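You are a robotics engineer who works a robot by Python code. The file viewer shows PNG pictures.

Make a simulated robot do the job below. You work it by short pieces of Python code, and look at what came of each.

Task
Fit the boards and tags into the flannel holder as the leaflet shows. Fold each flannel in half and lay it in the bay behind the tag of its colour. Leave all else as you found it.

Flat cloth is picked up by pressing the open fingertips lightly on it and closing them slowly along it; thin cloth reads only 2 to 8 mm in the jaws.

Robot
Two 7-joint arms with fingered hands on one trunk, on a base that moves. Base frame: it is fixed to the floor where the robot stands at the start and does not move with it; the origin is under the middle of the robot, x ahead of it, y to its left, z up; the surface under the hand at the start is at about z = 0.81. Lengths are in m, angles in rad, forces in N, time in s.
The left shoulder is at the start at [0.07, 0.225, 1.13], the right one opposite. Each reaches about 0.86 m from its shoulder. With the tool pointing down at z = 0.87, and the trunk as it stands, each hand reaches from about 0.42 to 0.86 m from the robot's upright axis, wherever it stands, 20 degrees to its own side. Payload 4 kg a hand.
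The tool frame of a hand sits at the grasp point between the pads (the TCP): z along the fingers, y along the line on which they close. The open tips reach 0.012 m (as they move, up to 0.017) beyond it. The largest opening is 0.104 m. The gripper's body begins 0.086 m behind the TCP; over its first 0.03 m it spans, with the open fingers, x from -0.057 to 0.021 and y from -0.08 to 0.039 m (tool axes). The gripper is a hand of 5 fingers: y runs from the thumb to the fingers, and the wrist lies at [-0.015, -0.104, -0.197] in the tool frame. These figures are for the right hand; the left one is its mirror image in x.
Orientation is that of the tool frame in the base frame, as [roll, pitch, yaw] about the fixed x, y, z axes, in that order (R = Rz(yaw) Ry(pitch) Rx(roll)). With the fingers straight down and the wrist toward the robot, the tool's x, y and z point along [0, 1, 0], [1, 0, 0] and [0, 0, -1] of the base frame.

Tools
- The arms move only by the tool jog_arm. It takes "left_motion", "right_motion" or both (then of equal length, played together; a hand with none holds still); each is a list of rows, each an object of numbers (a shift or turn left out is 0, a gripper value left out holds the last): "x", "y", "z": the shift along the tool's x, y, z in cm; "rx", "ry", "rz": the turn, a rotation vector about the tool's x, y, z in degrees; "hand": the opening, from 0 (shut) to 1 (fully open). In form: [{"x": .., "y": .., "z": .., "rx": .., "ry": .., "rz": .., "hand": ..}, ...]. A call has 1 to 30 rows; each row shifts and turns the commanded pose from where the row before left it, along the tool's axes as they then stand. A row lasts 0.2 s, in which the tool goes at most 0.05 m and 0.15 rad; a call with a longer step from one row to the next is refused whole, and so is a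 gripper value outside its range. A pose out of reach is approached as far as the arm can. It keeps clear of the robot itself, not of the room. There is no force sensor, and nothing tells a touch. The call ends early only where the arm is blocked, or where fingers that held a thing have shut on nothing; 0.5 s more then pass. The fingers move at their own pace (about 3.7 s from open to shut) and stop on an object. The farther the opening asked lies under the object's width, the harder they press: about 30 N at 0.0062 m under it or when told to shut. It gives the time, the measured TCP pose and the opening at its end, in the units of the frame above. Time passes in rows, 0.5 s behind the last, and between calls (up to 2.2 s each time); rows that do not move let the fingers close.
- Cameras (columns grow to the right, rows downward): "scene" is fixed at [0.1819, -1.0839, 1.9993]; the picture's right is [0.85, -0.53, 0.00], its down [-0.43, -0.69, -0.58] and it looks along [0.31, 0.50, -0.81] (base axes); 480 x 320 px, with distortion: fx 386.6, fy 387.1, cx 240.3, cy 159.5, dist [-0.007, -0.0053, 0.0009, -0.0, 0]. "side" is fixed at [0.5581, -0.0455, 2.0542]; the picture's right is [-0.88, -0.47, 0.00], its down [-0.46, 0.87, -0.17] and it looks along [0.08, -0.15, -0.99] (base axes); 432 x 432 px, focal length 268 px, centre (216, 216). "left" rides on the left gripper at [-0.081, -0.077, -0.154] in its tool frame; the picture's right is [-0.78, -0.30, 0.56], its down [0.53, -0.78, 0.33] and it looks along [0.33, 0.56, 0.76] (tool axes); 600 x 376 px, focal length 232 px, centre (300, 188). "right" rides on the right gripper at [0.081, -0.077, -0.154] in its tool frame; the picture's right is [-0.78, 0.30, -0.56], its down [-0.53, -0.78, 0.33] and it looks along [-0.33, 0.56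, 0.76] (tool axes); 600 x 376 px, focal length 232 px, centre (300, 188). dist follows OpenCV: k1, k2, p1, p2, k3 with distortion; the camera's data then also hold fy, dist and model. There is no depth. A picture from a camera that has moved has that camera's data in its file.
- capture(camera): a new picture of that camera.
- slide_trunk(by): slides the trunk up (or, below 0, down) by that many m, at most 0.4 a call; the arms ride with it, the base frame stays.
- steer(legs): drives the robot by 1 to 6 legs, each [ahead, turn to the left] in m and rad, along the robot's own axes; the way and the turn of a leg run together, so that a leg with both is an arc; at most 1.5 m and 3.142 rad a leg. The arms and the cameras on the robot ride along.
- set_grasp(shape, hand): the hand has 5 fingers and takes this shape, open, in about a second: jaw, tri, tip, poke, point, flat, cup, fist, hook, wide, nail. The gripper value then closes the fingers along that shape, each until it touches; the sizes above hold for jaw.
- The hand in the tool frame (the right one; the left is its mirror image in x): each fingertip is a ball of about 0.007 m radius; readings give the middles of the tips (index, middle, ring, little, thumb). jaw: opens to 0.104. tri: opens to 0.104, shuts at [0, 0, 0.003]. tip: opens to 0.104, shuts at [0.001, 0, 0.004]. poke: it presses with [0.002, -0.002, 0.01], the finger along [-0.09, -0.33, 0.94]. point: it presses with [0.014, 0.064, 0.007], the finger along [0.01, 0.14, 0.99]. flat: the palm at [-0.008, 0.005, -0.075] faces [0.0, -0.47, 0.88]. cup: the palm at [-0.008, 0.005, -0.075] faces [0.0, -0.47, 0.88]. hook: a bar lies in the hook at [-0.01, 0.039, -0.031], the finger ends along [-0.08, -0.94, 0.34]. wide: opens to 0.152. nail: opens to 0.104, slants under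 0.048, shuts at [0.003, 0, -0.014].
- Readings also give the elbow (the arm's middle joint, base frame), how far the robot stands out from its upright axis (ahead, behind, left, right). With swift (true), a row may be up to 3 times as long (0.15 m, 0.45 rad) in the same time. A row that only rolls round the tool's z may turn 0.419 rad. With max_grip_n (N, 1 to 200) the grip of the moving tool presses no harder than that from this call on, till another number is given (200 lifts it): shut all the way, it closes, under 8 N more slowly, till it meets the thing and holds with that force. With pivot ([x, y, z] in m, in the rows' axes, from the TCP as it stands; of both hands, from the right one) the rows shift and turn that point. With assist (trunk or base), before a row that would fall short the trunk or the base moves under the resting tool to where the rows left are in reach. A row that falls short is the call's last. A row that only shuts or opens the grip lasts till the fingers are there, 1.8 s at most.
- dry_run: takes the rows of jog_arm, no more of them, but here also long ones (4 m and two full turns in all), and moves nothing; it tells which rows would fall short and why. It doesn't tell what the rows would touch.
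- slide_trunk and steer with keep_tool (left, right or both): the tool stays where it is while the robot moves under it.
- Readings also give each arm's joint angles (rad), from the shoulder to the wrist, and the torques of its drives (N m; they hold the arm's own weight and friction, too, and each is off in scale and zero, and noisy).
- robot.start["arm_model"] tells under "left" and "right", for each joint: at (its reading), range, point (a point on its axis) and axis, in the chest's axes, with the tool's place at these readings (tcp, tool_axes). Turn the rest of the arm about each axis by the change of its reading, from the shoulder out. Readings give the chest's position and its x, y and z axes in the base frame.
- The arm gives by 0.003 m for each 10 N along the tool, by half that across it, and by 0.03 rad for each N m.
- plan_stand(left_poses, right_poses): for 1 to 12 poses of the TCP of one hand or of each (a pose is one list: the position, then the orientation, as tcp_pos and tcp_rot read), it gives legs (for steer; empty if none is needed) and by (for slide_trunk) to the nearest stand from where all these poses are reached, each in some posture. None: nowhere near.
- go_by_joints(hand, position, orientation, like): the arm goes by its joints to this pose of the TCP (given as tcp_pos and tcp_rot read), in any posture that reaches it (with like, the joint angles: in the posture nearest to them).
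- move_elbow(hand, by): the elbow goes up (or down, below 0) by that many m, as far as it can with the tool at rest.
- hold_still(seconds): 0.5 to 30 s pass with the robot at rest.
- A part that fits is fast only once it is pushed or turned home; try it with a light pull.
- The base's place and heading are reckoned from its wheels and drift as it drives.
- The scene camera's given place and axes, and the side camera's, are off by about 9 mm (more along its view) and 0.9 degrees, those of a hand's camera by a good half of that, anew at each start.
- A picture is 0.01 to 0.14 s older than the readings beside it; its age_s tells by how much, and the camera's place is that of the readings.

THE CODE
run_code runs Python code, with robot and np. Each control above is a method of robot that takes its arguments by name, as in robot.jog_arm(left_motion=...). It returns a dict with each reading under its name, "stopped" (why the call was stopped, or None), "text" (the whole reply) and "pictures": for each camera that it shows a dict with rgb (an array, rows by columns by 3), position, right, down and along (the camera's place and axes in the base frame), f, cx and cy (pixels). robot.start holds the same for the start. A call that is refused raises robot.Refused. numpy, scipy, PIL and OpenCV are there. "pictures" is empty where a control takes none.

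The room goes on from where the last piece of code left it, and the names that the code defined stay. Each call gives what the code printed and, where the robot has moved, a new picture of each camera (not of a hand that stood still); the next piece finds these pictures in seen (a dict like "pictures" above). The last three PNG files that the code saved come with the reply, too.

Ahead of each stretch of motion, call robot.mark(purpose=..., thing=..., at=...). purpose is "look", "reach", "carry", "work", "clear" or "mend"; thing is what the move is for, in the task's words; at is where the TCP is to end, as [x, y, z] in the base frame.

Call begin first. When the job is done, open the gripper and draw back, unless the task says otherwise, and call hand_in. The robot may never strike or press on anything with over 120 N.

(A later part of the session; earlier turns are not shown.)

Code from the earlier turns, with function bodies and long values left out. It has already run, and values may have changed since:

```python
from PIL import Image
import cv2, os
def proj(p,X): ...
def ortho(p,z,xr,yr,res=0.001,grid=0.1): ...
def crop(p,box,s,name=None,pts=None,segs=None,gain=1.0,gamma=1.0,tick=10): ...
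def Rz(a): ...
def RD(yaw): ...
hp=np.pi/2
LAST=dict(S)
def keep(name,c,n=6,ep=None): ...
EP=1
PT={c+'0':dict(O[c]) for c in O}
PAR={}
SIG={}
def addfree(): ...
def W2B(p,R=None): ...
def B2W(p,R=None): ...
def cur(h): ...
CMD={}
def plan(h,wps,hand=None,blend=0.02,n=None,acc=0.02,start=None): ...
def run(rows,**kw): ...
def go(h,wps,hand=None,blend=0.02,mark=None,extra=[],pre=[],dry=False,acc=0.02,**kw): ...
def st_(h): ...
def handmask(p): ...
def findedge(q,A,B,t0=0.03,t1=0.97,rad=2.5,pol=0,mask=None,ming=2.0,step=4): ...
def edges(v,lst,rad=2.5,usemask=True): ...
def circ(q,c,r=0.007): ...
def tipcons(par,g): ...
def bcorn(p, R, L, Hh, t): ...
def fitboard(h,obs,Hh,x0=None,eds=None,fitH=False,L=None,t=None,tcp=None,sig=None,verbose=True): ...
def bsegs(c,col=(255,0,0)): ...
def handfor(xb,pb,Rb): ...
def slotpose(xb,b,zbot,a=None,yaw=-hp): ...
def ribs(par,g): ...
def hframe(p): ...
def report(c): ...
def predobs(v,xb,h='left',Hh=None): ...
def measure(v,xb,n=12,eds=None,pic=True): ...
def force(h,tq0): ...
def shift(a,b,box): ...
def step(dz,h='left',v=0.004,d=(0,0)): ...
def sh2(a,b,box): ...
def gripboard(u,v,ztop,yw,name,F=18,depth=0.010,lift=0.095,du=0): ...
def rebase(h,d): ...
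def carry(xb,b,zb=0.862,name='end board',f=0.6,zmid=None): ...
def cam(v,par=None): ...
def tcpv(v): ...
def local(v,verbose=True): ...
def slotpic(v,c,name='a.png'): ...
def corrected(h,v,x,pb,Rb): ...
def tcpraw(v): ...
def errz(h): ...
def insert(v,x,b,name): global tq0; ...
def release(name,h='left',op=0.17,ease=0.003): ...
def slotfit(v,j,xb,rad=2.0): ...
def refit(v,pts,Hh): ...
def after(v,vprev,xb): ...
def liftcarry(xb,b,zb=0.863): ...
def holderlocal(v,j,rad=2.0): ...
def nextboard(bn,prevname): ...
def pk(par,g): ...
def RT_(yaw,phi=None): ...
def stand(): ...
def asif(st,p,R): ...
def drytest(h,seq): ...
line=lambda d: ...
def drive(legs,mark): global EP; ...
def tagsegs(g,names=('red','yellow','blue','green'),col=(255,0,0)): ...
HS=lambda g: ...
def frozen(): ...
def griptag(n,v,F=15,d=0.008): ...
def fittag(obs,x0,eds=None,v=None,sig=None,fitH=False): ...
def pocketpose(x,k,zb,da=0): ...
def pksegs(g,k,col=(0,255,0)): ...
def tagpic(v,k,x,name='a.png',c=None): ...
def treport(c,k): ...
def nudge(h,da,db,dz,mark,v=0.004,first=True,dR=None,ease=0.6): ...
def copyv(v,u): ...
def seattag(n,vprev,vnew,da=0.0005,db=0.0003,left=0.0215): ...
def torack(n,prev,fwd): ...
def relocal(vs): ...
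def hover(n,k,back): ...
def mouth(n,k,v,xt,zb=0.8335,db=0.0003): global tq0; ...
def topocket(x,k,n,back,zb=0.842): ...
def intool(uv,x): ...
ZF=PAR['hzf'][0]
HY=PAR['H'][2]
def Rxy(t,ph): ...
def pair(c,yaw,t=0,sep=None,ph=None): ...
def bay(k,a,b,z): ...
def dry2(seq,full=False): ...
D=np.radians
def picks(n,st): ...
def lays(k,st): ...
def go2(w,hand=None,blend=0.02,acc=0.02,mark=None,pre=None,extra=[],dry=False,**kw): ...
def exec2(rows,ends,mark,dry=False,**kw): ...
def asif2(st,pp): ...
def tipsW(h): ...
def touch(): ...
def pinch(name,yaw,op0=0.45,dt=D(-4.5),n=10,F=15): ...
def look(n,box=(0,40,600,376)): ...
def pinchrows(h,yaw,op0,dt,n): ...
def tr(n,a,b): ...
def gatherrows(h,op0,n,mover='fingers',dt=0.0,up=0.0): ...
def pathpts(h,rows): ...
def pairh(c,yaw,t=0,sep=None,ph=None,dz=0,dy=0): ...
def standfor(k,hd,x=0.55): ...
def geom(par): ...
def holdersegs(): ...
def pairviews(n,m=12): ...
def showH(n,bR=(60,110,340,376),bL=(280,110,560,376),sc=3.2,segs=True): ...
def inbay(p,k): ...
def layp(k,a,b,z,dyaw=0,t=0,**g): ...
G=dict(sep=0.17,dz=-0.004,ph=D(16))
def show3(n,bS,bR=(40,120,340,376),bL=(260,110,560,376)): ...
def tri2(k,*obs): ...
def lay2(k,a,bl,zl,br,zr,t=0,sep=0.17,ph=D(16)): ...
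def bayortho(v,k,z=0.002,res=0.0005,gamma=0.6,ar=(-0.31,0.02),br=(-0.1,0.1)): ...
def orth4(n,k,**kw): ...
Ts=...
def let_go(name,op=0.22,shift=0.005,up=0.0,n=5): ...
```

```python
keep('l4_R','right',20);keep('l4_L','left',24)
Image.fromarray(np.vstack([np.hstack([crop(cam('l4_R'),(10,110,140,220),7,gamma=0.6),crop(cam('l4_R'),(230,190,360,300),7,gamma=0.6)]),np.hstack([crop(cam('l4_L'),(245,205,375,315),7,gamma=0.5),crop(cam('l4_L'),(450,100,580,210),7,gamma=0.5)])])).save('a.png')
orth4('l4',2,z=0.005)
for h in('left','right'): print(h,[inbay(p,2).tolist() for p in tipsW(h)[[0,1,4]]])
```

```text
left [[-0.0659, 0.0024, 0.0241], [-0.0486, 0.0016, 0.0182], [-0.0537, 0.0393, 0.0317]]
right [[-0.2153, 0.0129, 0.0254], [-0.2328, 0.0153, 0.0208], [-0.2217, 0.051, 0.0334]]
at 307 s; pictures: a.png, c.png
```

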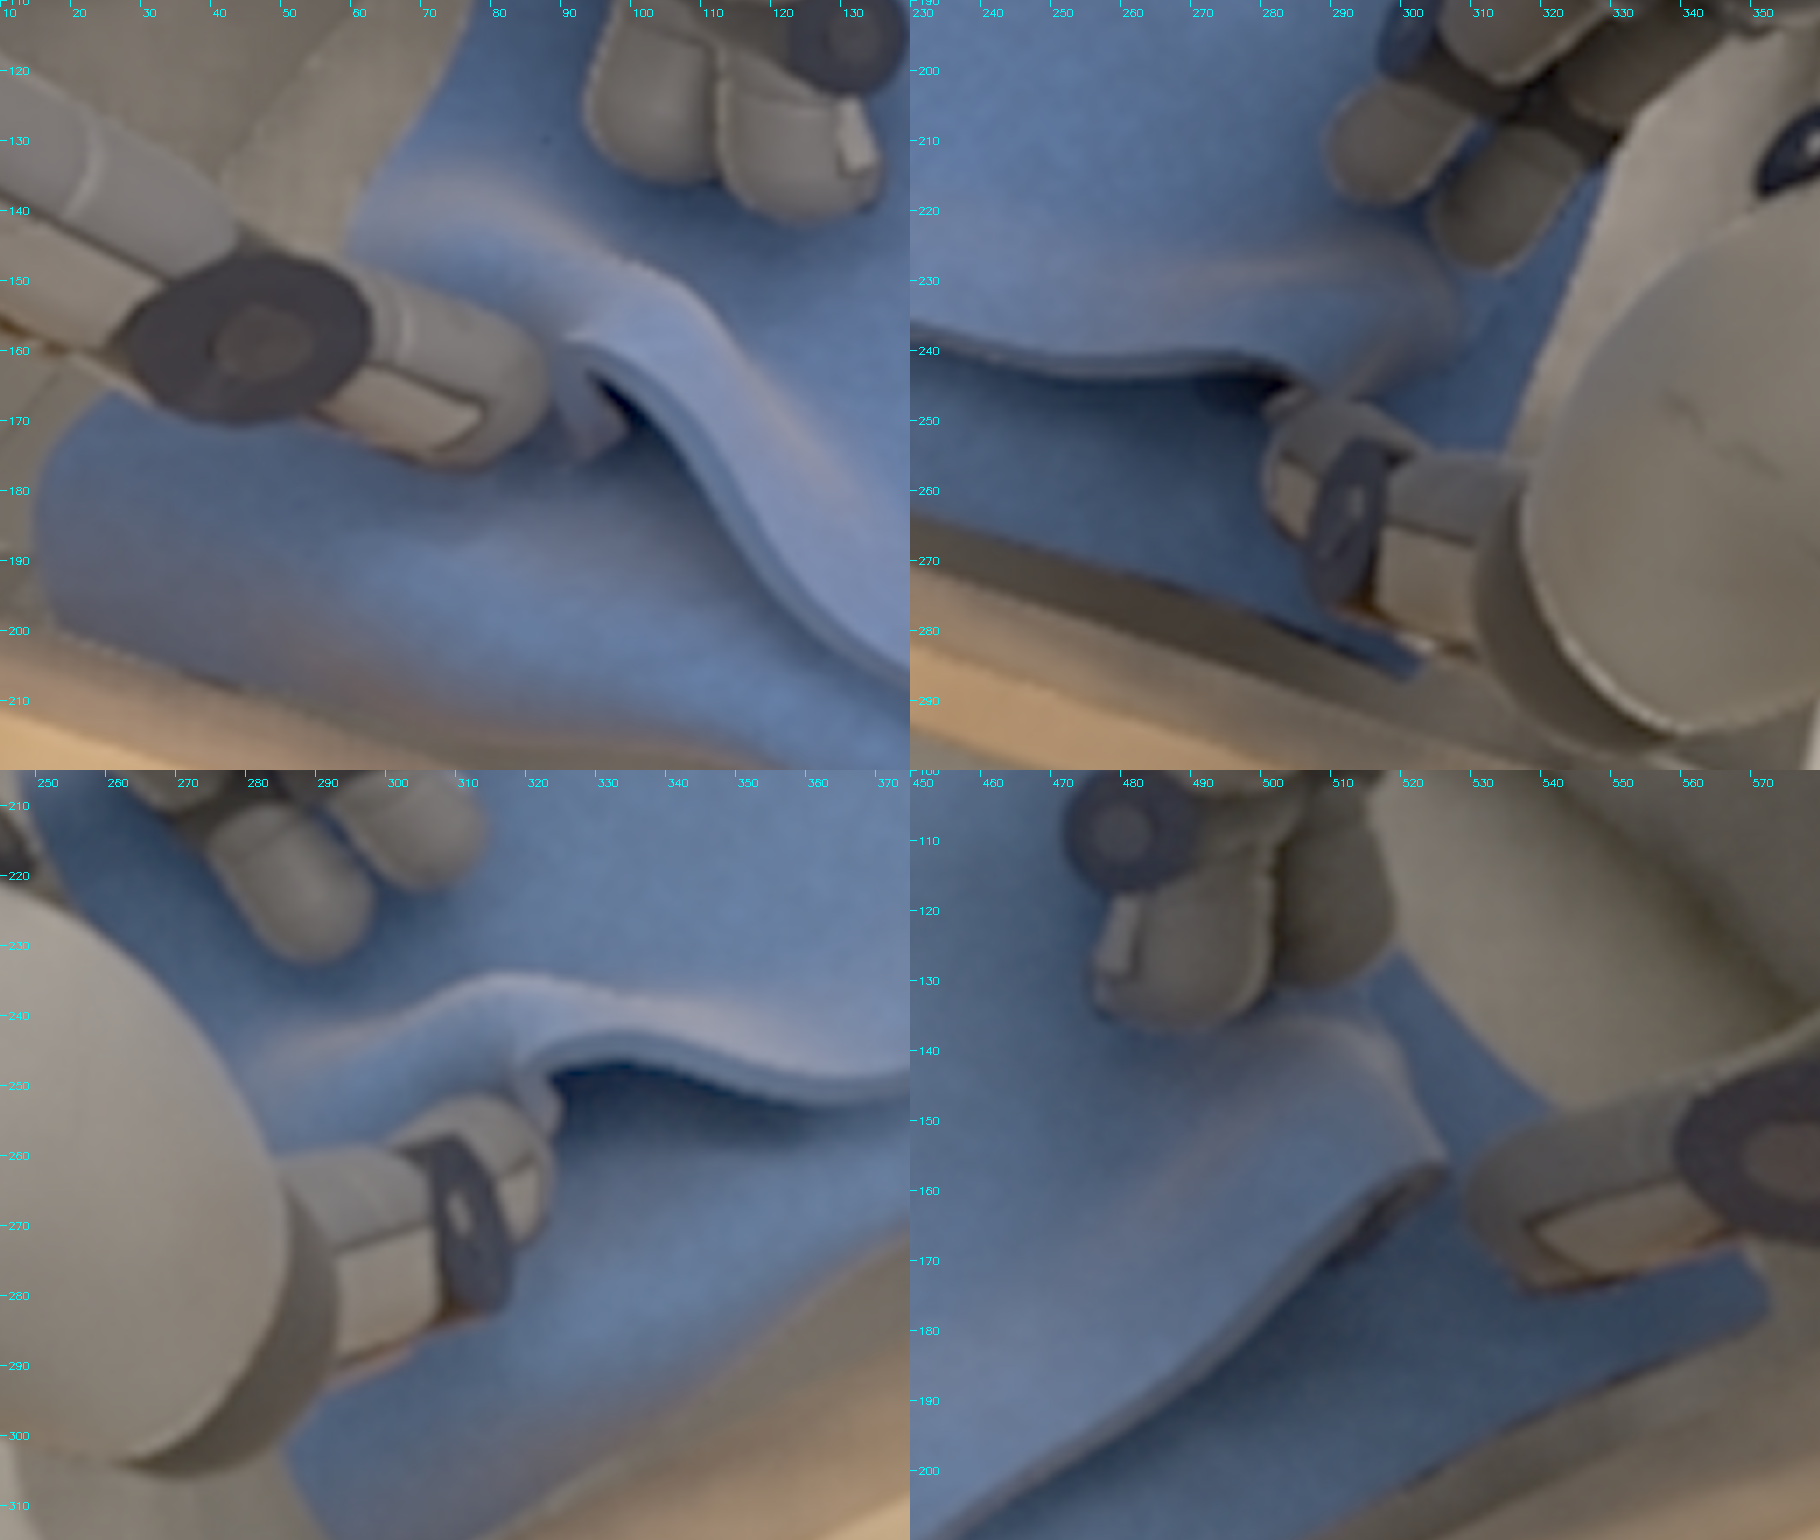

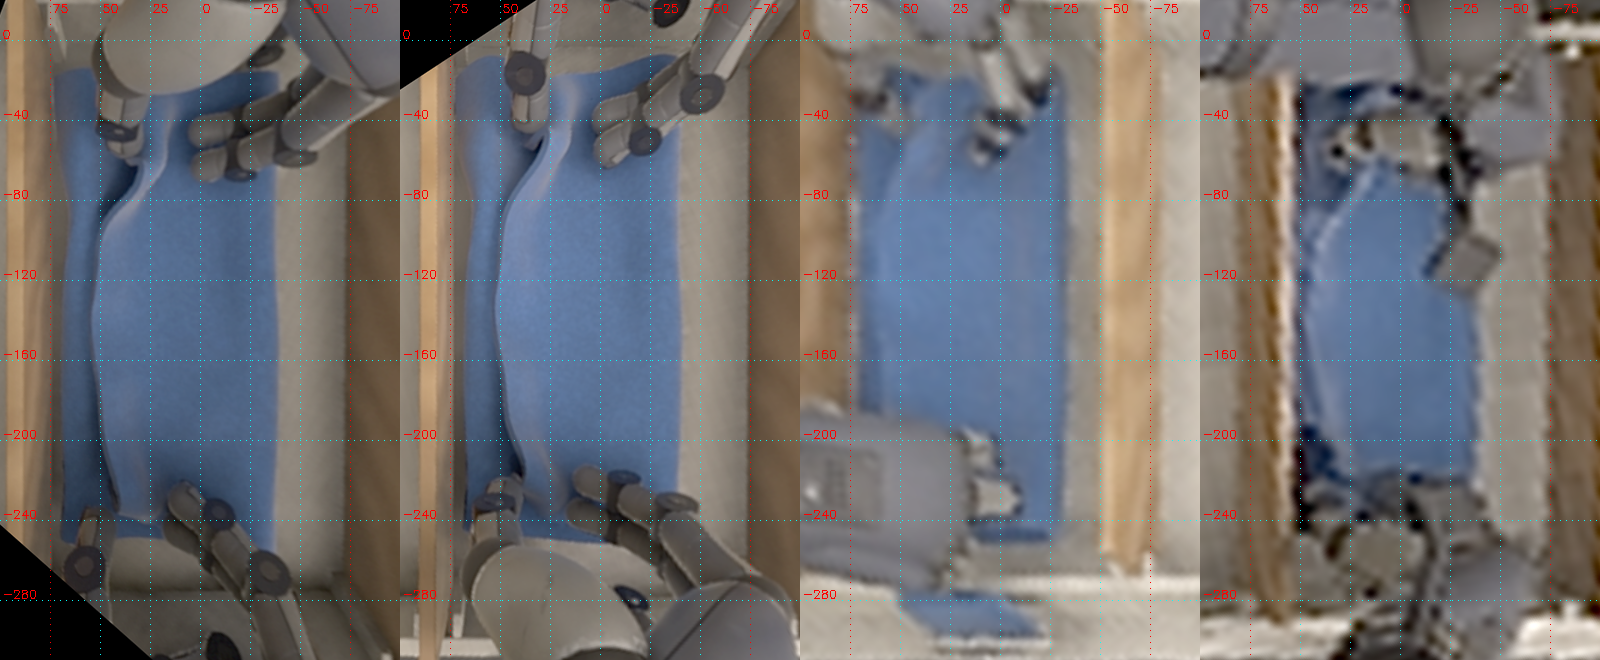

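```python
T=lay2(2,-0.140,0.021,0.0235,0.032,0.0245,t=D(8))
rows={};ends={}
for h in T:
    rows[h],ends[h]=plan(h,[(*T[h],0.004)],None,n=4);rows[h][1]['hand']=0.15;rows[h][3]['hand']=0.0;rows[h]+=[{} for i in range(5)]
exec2(rows,ends,('mend','blue flannel'),max_grip_n=15)
print(LAST['left_opening'],LAST['right_opening']);show3('l5',(175,125,295,245),bR=(20,80,340,330),bL=(240,80,580,330))
```

```text
9 rows
left err mm [-0.1 -0.6 -1. ] rot [ 0.19 -0.02 -0.07]
left [ 0.4442 -0.6061  0.8326] yaw -93.13 open 0.0078 q [1.18, 0.805, -1.426, 1.438, 1.592, -0.892, 0.021] tq [15.73, 4.59, 4.02, 1.24, 0.23, 0.38, -0.18] elb [ 0.52 -0.23  1.09] chest z 1.179 t 309.6
right err mm [-0.1 -0.9 -0.4] rot [-0.07  0.2  -0.17]
right [ 0.2745 -0.5973  0.8342] yaw -93.26 open 0.0 q [1.499, 0.147, -1.962, 1.815, -2.283, 1.431, -0.567] tq [15.46, -1.0, 5.98, 0.56, -0.59, 0.35, -0.04] elb [-0.02 -0.69  1.15] chest z 1.179 t 309.6
0.0078 0.0
at 310 s; pictures: scene, right, left, side, a.png, b.png
```

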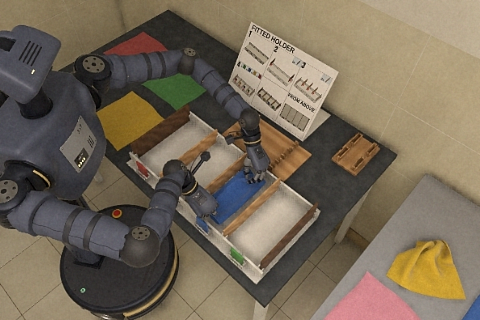

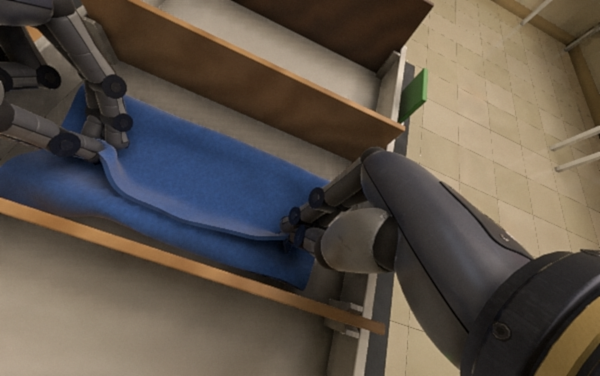

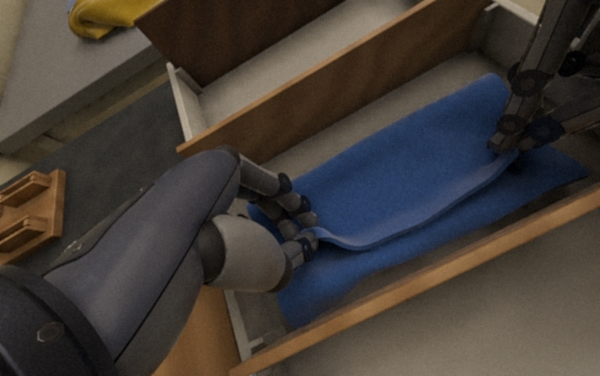

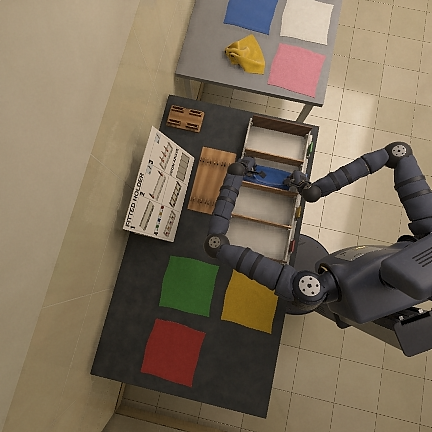

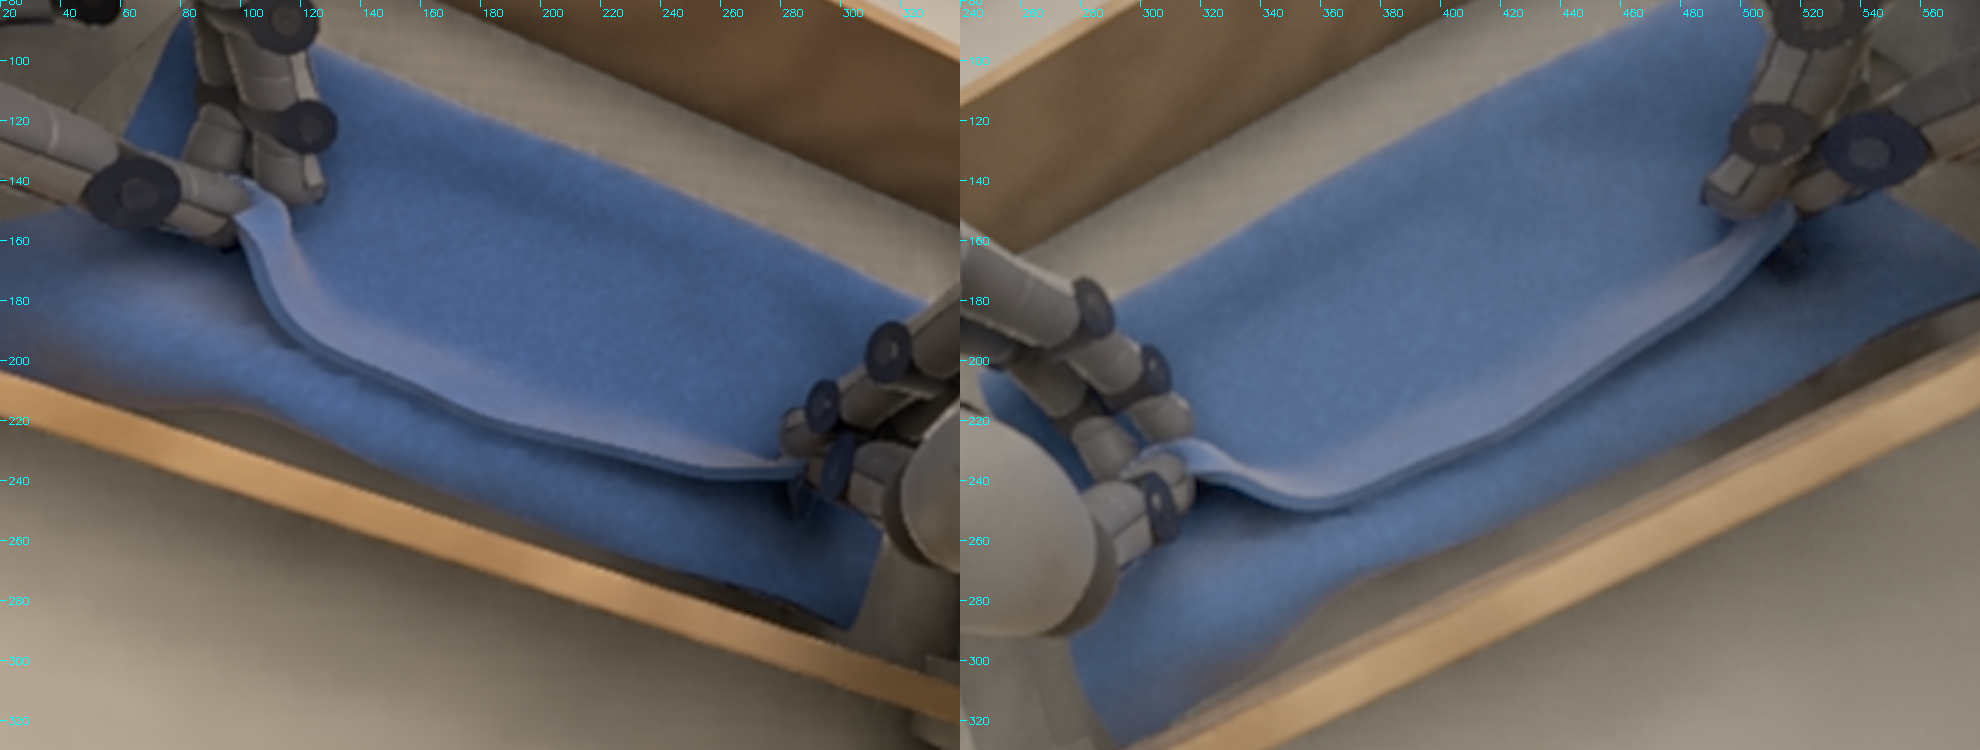

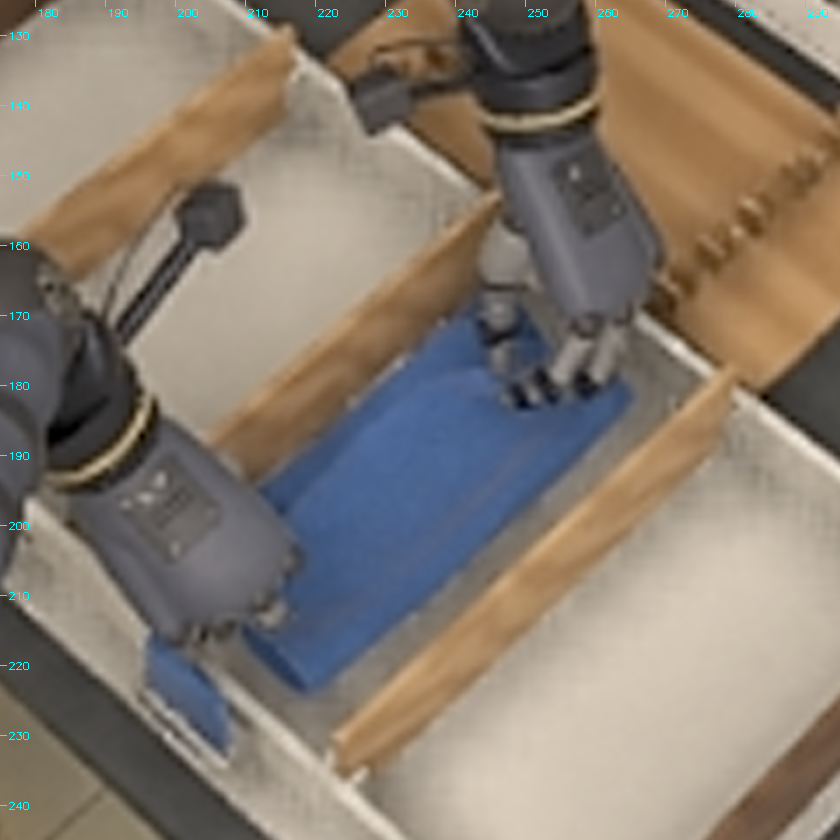

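```python
Ts=[(lay2(2,-0.140,0.023,0.045,0.034,0.045,t=D(10)),0.008),(lay2(2,-0.139,0.036,0.074,0.046,0.074,t=D(10),sep=0.172),0.01)]
r=go2({h:[(*T[h],s_) for T,s_ in Ts] for h in('left','right')},blend=0.008,acc=0.004,mark=('mend','blue flannel'))
print(LAST['left_opening'],LAST['right_opening']);show3('l6',(175,125,295,245),bR=(20,80,340,330),bL=(240,80,580,330))
```

```text
7 rows
left err mm [-0.3 -0.5 -0.4] rot [-0.    0.41  0.13]
left [ 0.4459 -0.591   0.8837] yaw -92.63 open 0.0076 q [1.274, 0.867, -1.424, 1.531, 1.623, -0.993, 0.093] tq [15.34, 3.78, 4.49, 0.71, 0.31, 0.31, -0.19] elb [ 0.53 -0.21  1.12] chest z 1.1796 t 311.8
right err mm [ 0.5 -1.2  0.2] rot [-0.2   0.12 -0.07]
right [ 0.2749 -0.5837  0.8843] yaw -92.78 open 0.0 q [1.576, 0.166, -1.876, 1.887, -2.171, 1.482, -0.59] tq [15.21, -1.16, 6.48, -0.13, -0.61, 0.27, -0.11] elb [-0.03 -0.69  1.18] chest z 1.1796 t 311.8
0.0076 0.0
at 312 s; pictures: scene, right, left, side, a.png, b.png
```

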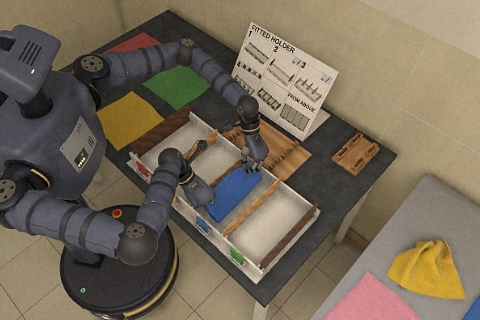

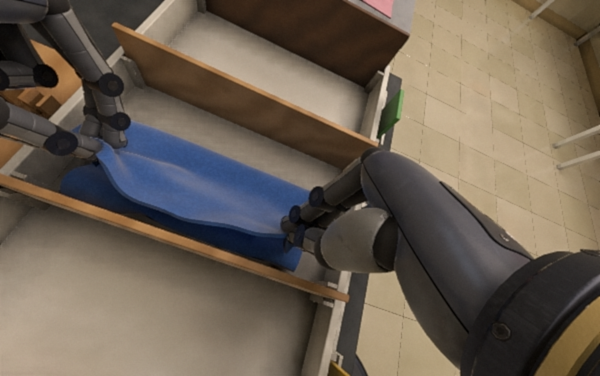

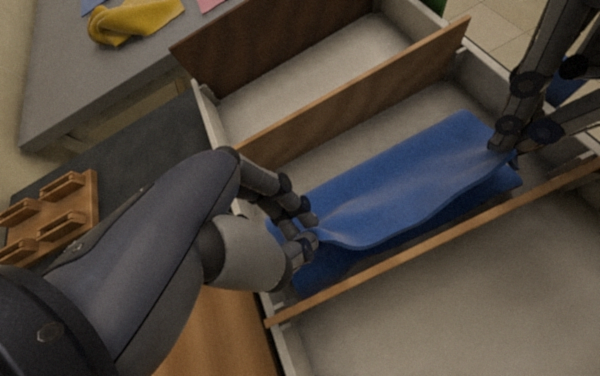

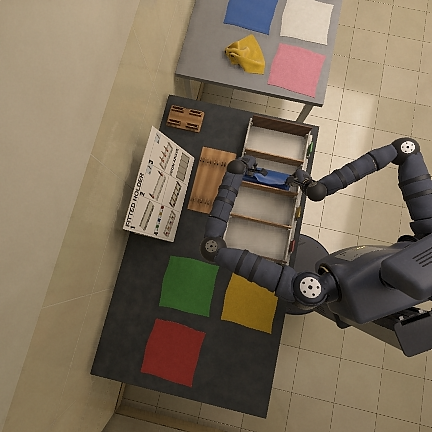

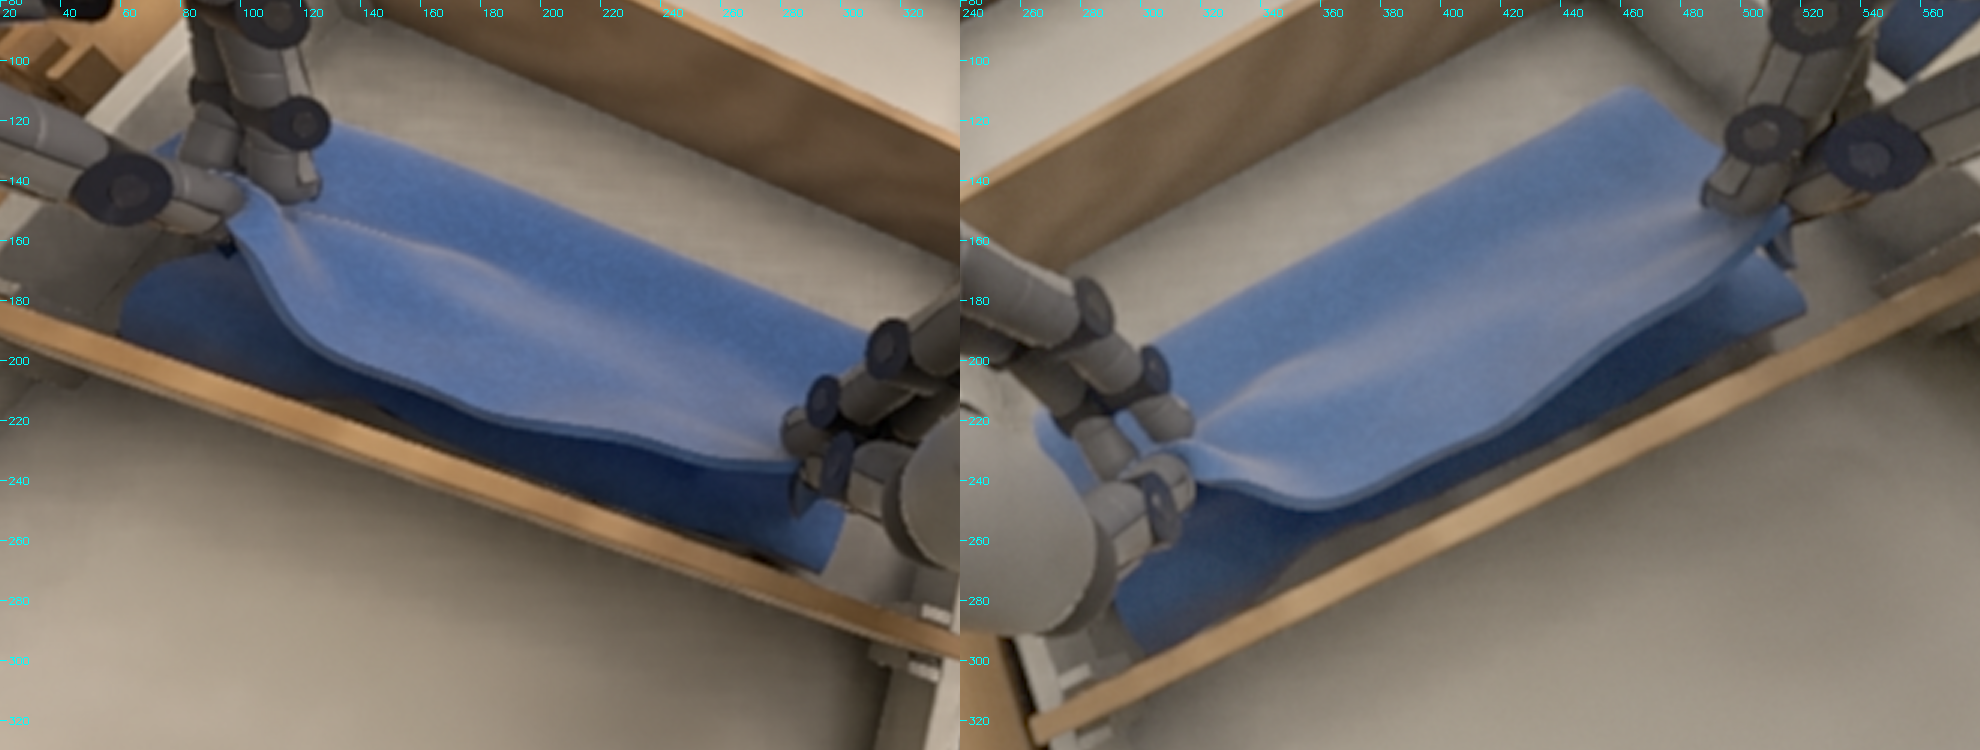

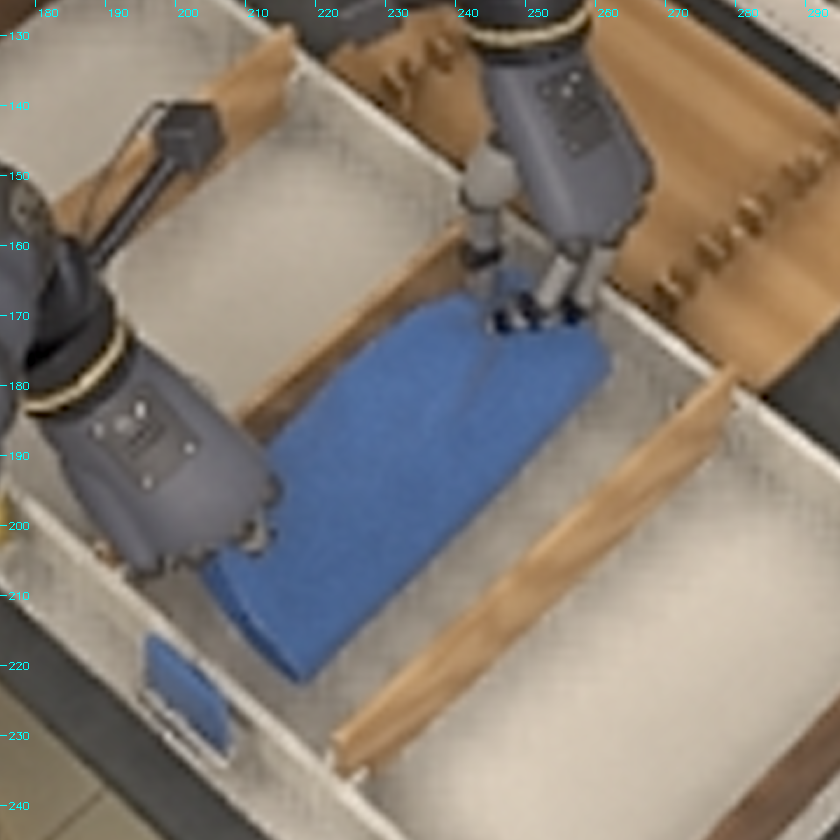

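```python
let_go('blue flannel',op=0.3,shift=0.004,up=0.006,n=6);show3('l7',(175,125,295,245),bR=(20,80,340,330),bL=(240,80,580,330));orth4('l7',2,z=0.005)
```

```text
6 rows
left err mm [ 0.2 -0.8 -0.9] rot [-0.    0.41  0.13]
left [ 0.4465 -0.5953  0.8892] yaw -92.63 open 0.0321 q [1.283, 0.855, -1.419, 1.518, 1.628, -1.007, 0.093] tq [15.72, 4.49, 4.58, 0.8, 0.33, 0.32, -0.2] elb [ 0.53 -0.22  1.12] chest z 1.1796 t 313.5
right err mm [-0.  -0.5 -0.3] rot [-0.09  0.12 -0.04]
right [ 0.2744 -0.587   0.8898] yaw -92.75 open 0.0331 q [1.587, 0.175, -1.868, 1.89, -2.159, 1.482, -0.602] tq [15.76, -1.46, 6.33, -0.43, -0.66, 0.27, -0.05] elb [-0.03 -0.69  1.18] chest z 1.1796 t 313.5
at 313 s; pictures: scene, right, left, side, a.png, b.png, c.png
```

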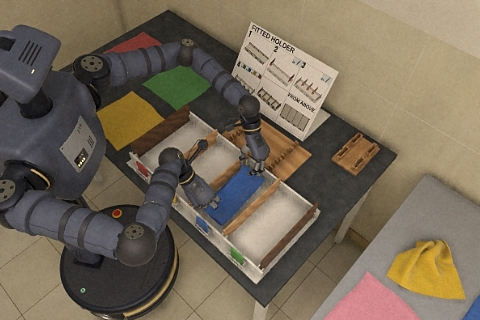

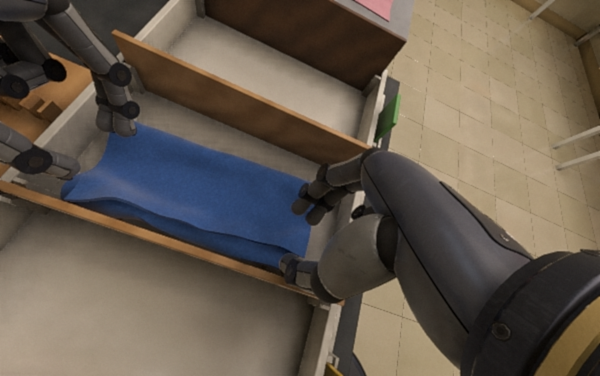

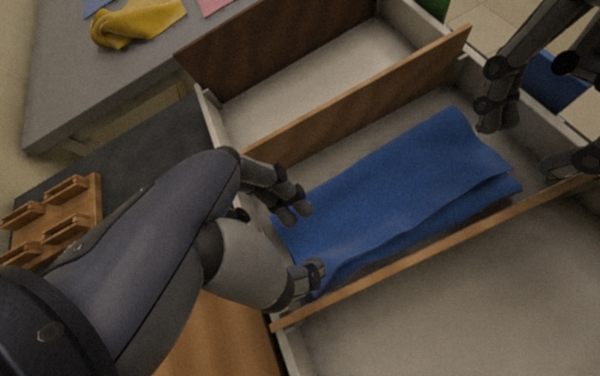

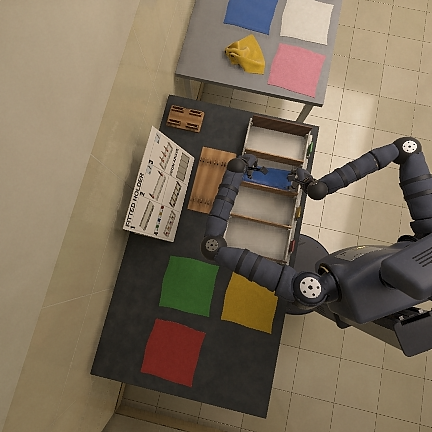

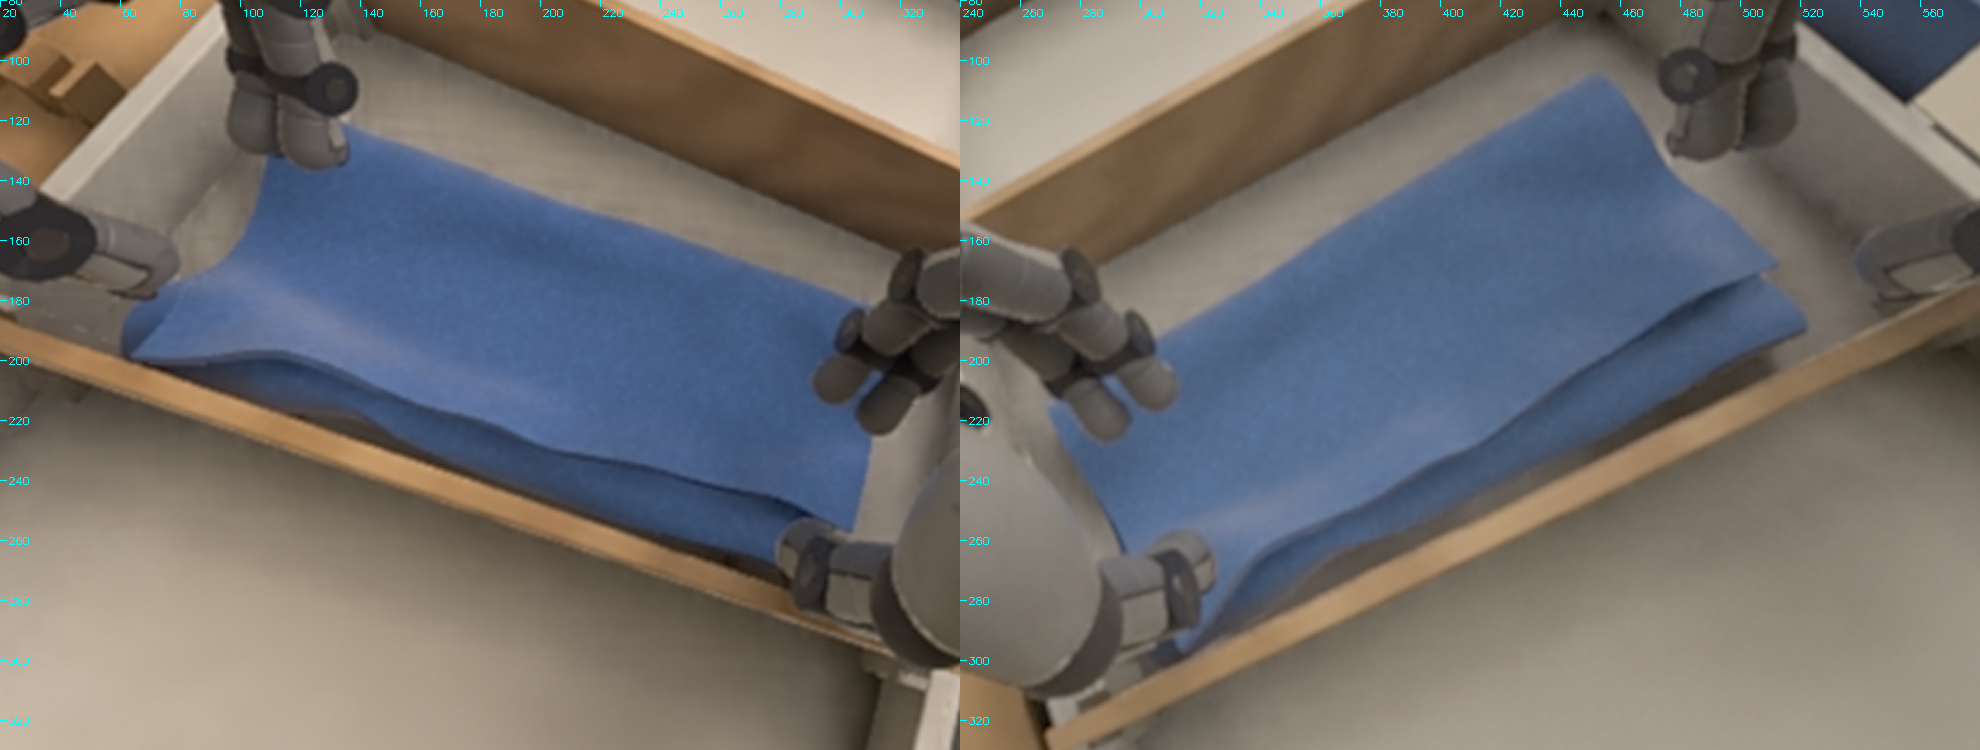

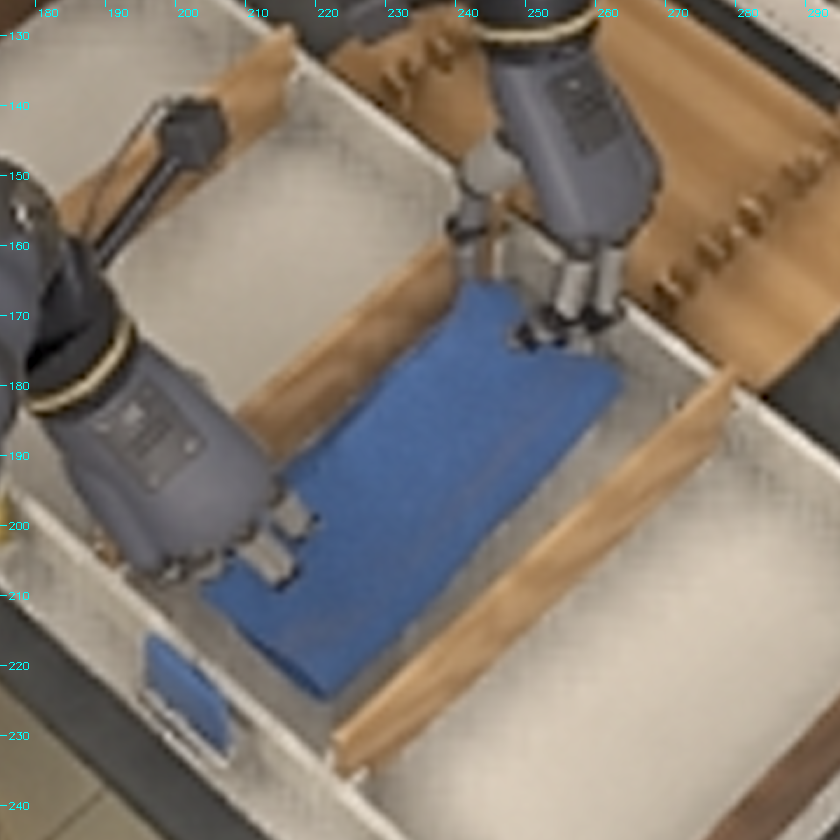

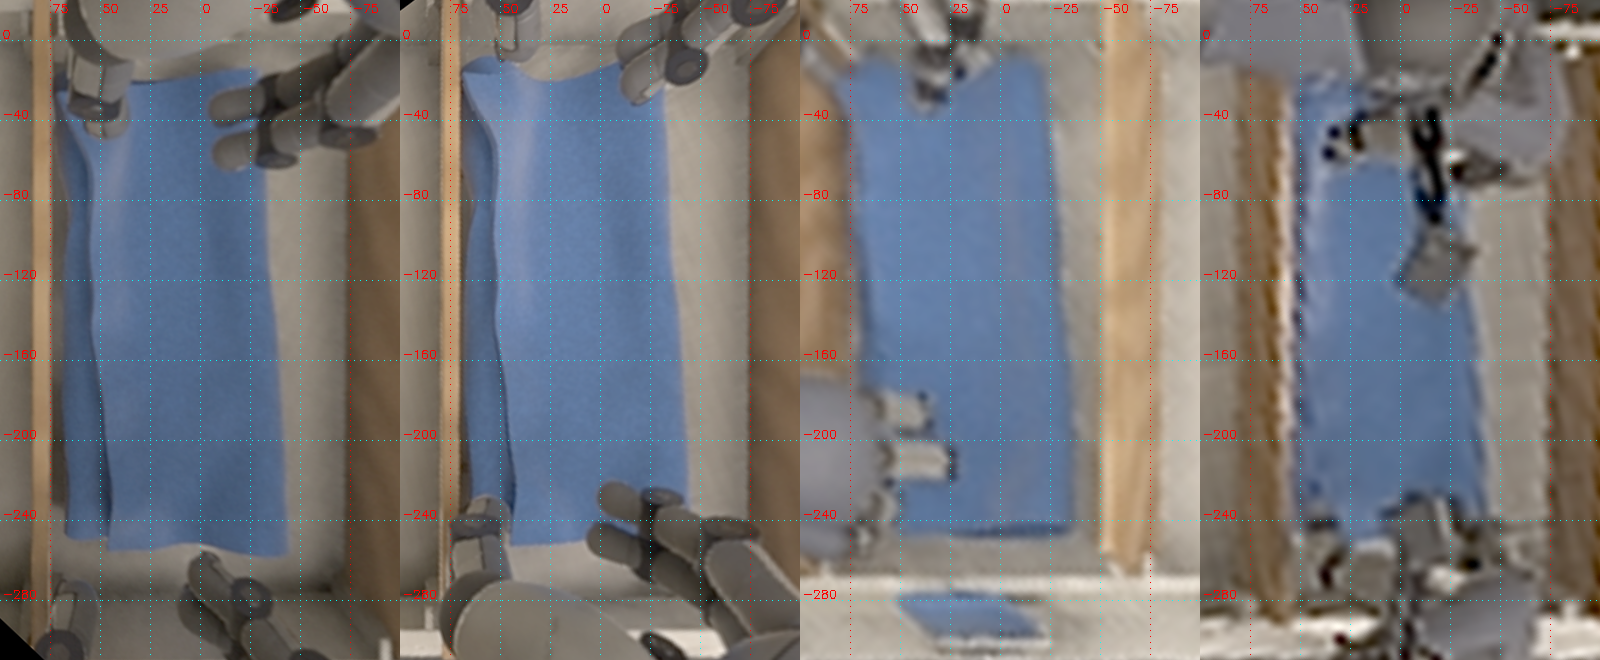

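```python
TOE=D(42);OP=0.39
def cornerposes(NL,NR,z,back=0.0,ins=0.009):
    NL,NR=np.array(NL[:2]),np.array(NR[:2]);d=NL-NR;yaw=np.arctan2(d[1],d[0])-hp;out={};u=lambda a:np.array([np.cos(a),np.sin(a)])
    for h,c,sg in(('left',NL,-1),('right',NR,1)):
        out[h]=(np.r_[c+ins*u(yaw+sg*D(45))+(0.0272-back)*u(yaw+sg*TOE),z],RD(yaw+sg*TOE)@Rxy(D(-1.4),0))
    return out,yaw
s=stand();NL,NR=PAR['p_gNL'],PAR['p_gNR']
for hd in(20,25,30):
    SG=np.r_[s[:2],D(hd)]
    print(hd,dry2([(s,layp(2,-0.14,0.03,0.16,**G))]+[(SG,cornerposes(NL,NR,z,bk)[0]) for z,bk in((0.96,0),(0.808,0),(0.81,-0.019),(0.85,-0.019))]+[(SG,pairh([0.53,-0.04,1.14],D(hd-28),sep=0.17,ph=D(16)))]))
SG=np.r_[s[:2],D(25)]
T=asif2(SG,cornerposes(NL,NR,0.96)[0]);print([inbay(T[h][0],2) for h in T])
w={h:[(B2W(CMD[h][0])+[0,0,0.055],B2W(*CMD[h])[1],0.02),(*T[h],0.04)] for h in T}
r=go2(w,hand={3:OP},blend=0.02,mark=('reach','green flannel'))
if r:
    keep('doneB_S','scene',10);keep('doneB_D','side',10)
    s=stand();drive([[0,float(SG[2]-s[2])]],('reach','green flannel',(0.52,-0.04,0.81)));pairviews('preG',10)
```

```text
20 every row is in reach
25 every row is in reach
30 every row is in reach
[array([-0.1912, -0.0758,  0.1499]), array([-0.3688, -0.1005,  0.1499])]
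13 rows
left err mm [ 0.4 -1.  -0.6] rot [-0.09  0.19  0.11]
left [ 0.3098 -0.7049  0.9594] yaw -123.34 open 0.041 q [1.401, 0.503, -1.398, 1.491, 1.545, -0.986, -0.204] tq [16.95, 2.66, 4.75, 1.03, 0.21, 0.66, -0.09] elb [ 0.49 -0.33  1.13] chest z 1.1794 t 316.5
right err mm [-0.  -0.7  0.6] rot [ 0.07  0.08 -0.18]
right [ 0.1321 -0.7313  0.9606] yaw -39.63 open 0.0414 q [1.887, 0.869, -2.028, 2.112, -2.138, 0.918, -1.977] tq [13.21, -3.38, 6.81, -1.6, -0.63, -0.15, 0.0] elb [-0.26 -0.7   1.24] chest z 1.1794 t 316.5
stand [-0.0153 -0.2135] 24.99 t 320.7
at 321 s; pictures: scene, right, left, side
```

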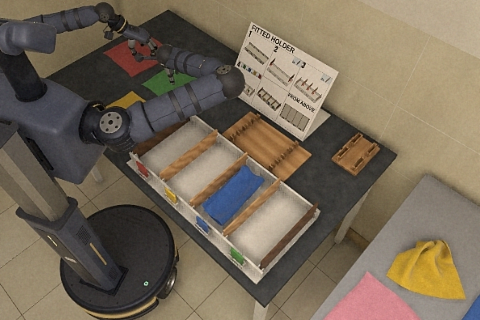

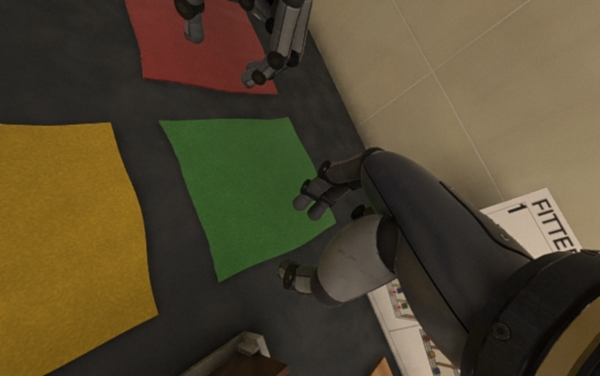

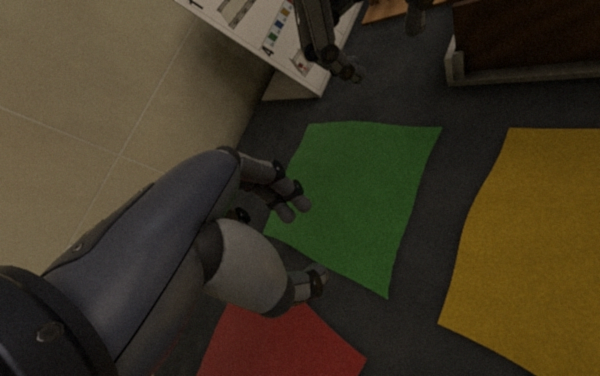

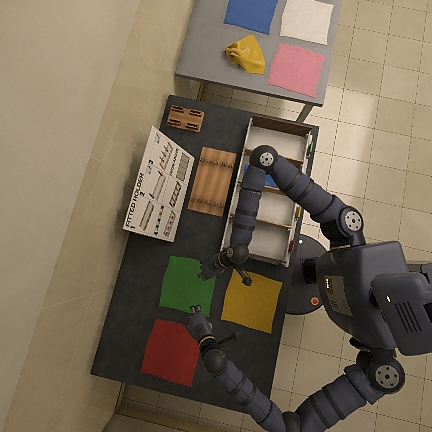

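```python
PT['preG_R']=dict(gNL=(158.5,120.5),gNR=(219,281.5),gFL=(289,117),gFR=(336,221),yFL=(110.5,122.5),rFR=(277.5,94))
PT['preG_L']=dict(gNL=(388.5,298),gNR=(442,127),gFR=(307.5,123),yFL=(438,323))
SIG['e%d'%EP][:]=[0.02,0.02,0.03];relocal(['preG_R','preG_L'])
def cornerpics(n,NL,NR,name='a.png'):
    ims=[]
    for c in(NL,NR):
        for s_ in('_L','_R'):
            im=ortho(cam(n+s_),0.804,(c[0]-0.03,c[0]+0.05),(c[1]-0.04,c[1]+0.04),0.0002,0);im=(255*(im/255.)**0.6).astype(np.uint8)[:400,:400].copy();cv2.drawMarker(im,(200,250),(255,0,255),0,14,1);ims.append(im)
    Image.fromarray(np.hstack(ims)).save(name)
cornerpics('preG',PAR['p_gNL'],PAR['p_gNR']);print(stand(),cur('left')[0],cur('right')[0])
Image.fromarray(np.hstack([bayortho(v,2,z=0.006) for v in('doneB_S','doneB_D')])).save('b.png')
```

```text
e [ 0.0344  0.0019 -0.0427] [('preG_R', array([ 0.1,  0. ,  0.2,  0.5, -0.2,  0.8]), {'gFL': [-1.6, -1.4], 'rFR': [-0.4, -1.0]}), ('preG_L', array([-0.1, -0. ,  0.1,  0.3,  1. , -1. ]), {'gFR': [0.8, 1.1]})]
[-0.0161 -0.2091  0.416 ] [0.5159 0.0443 0.9595] [ 0.5168 -0.1349  0.96  ]
at 321 s; pictures: a.png, b.png
```

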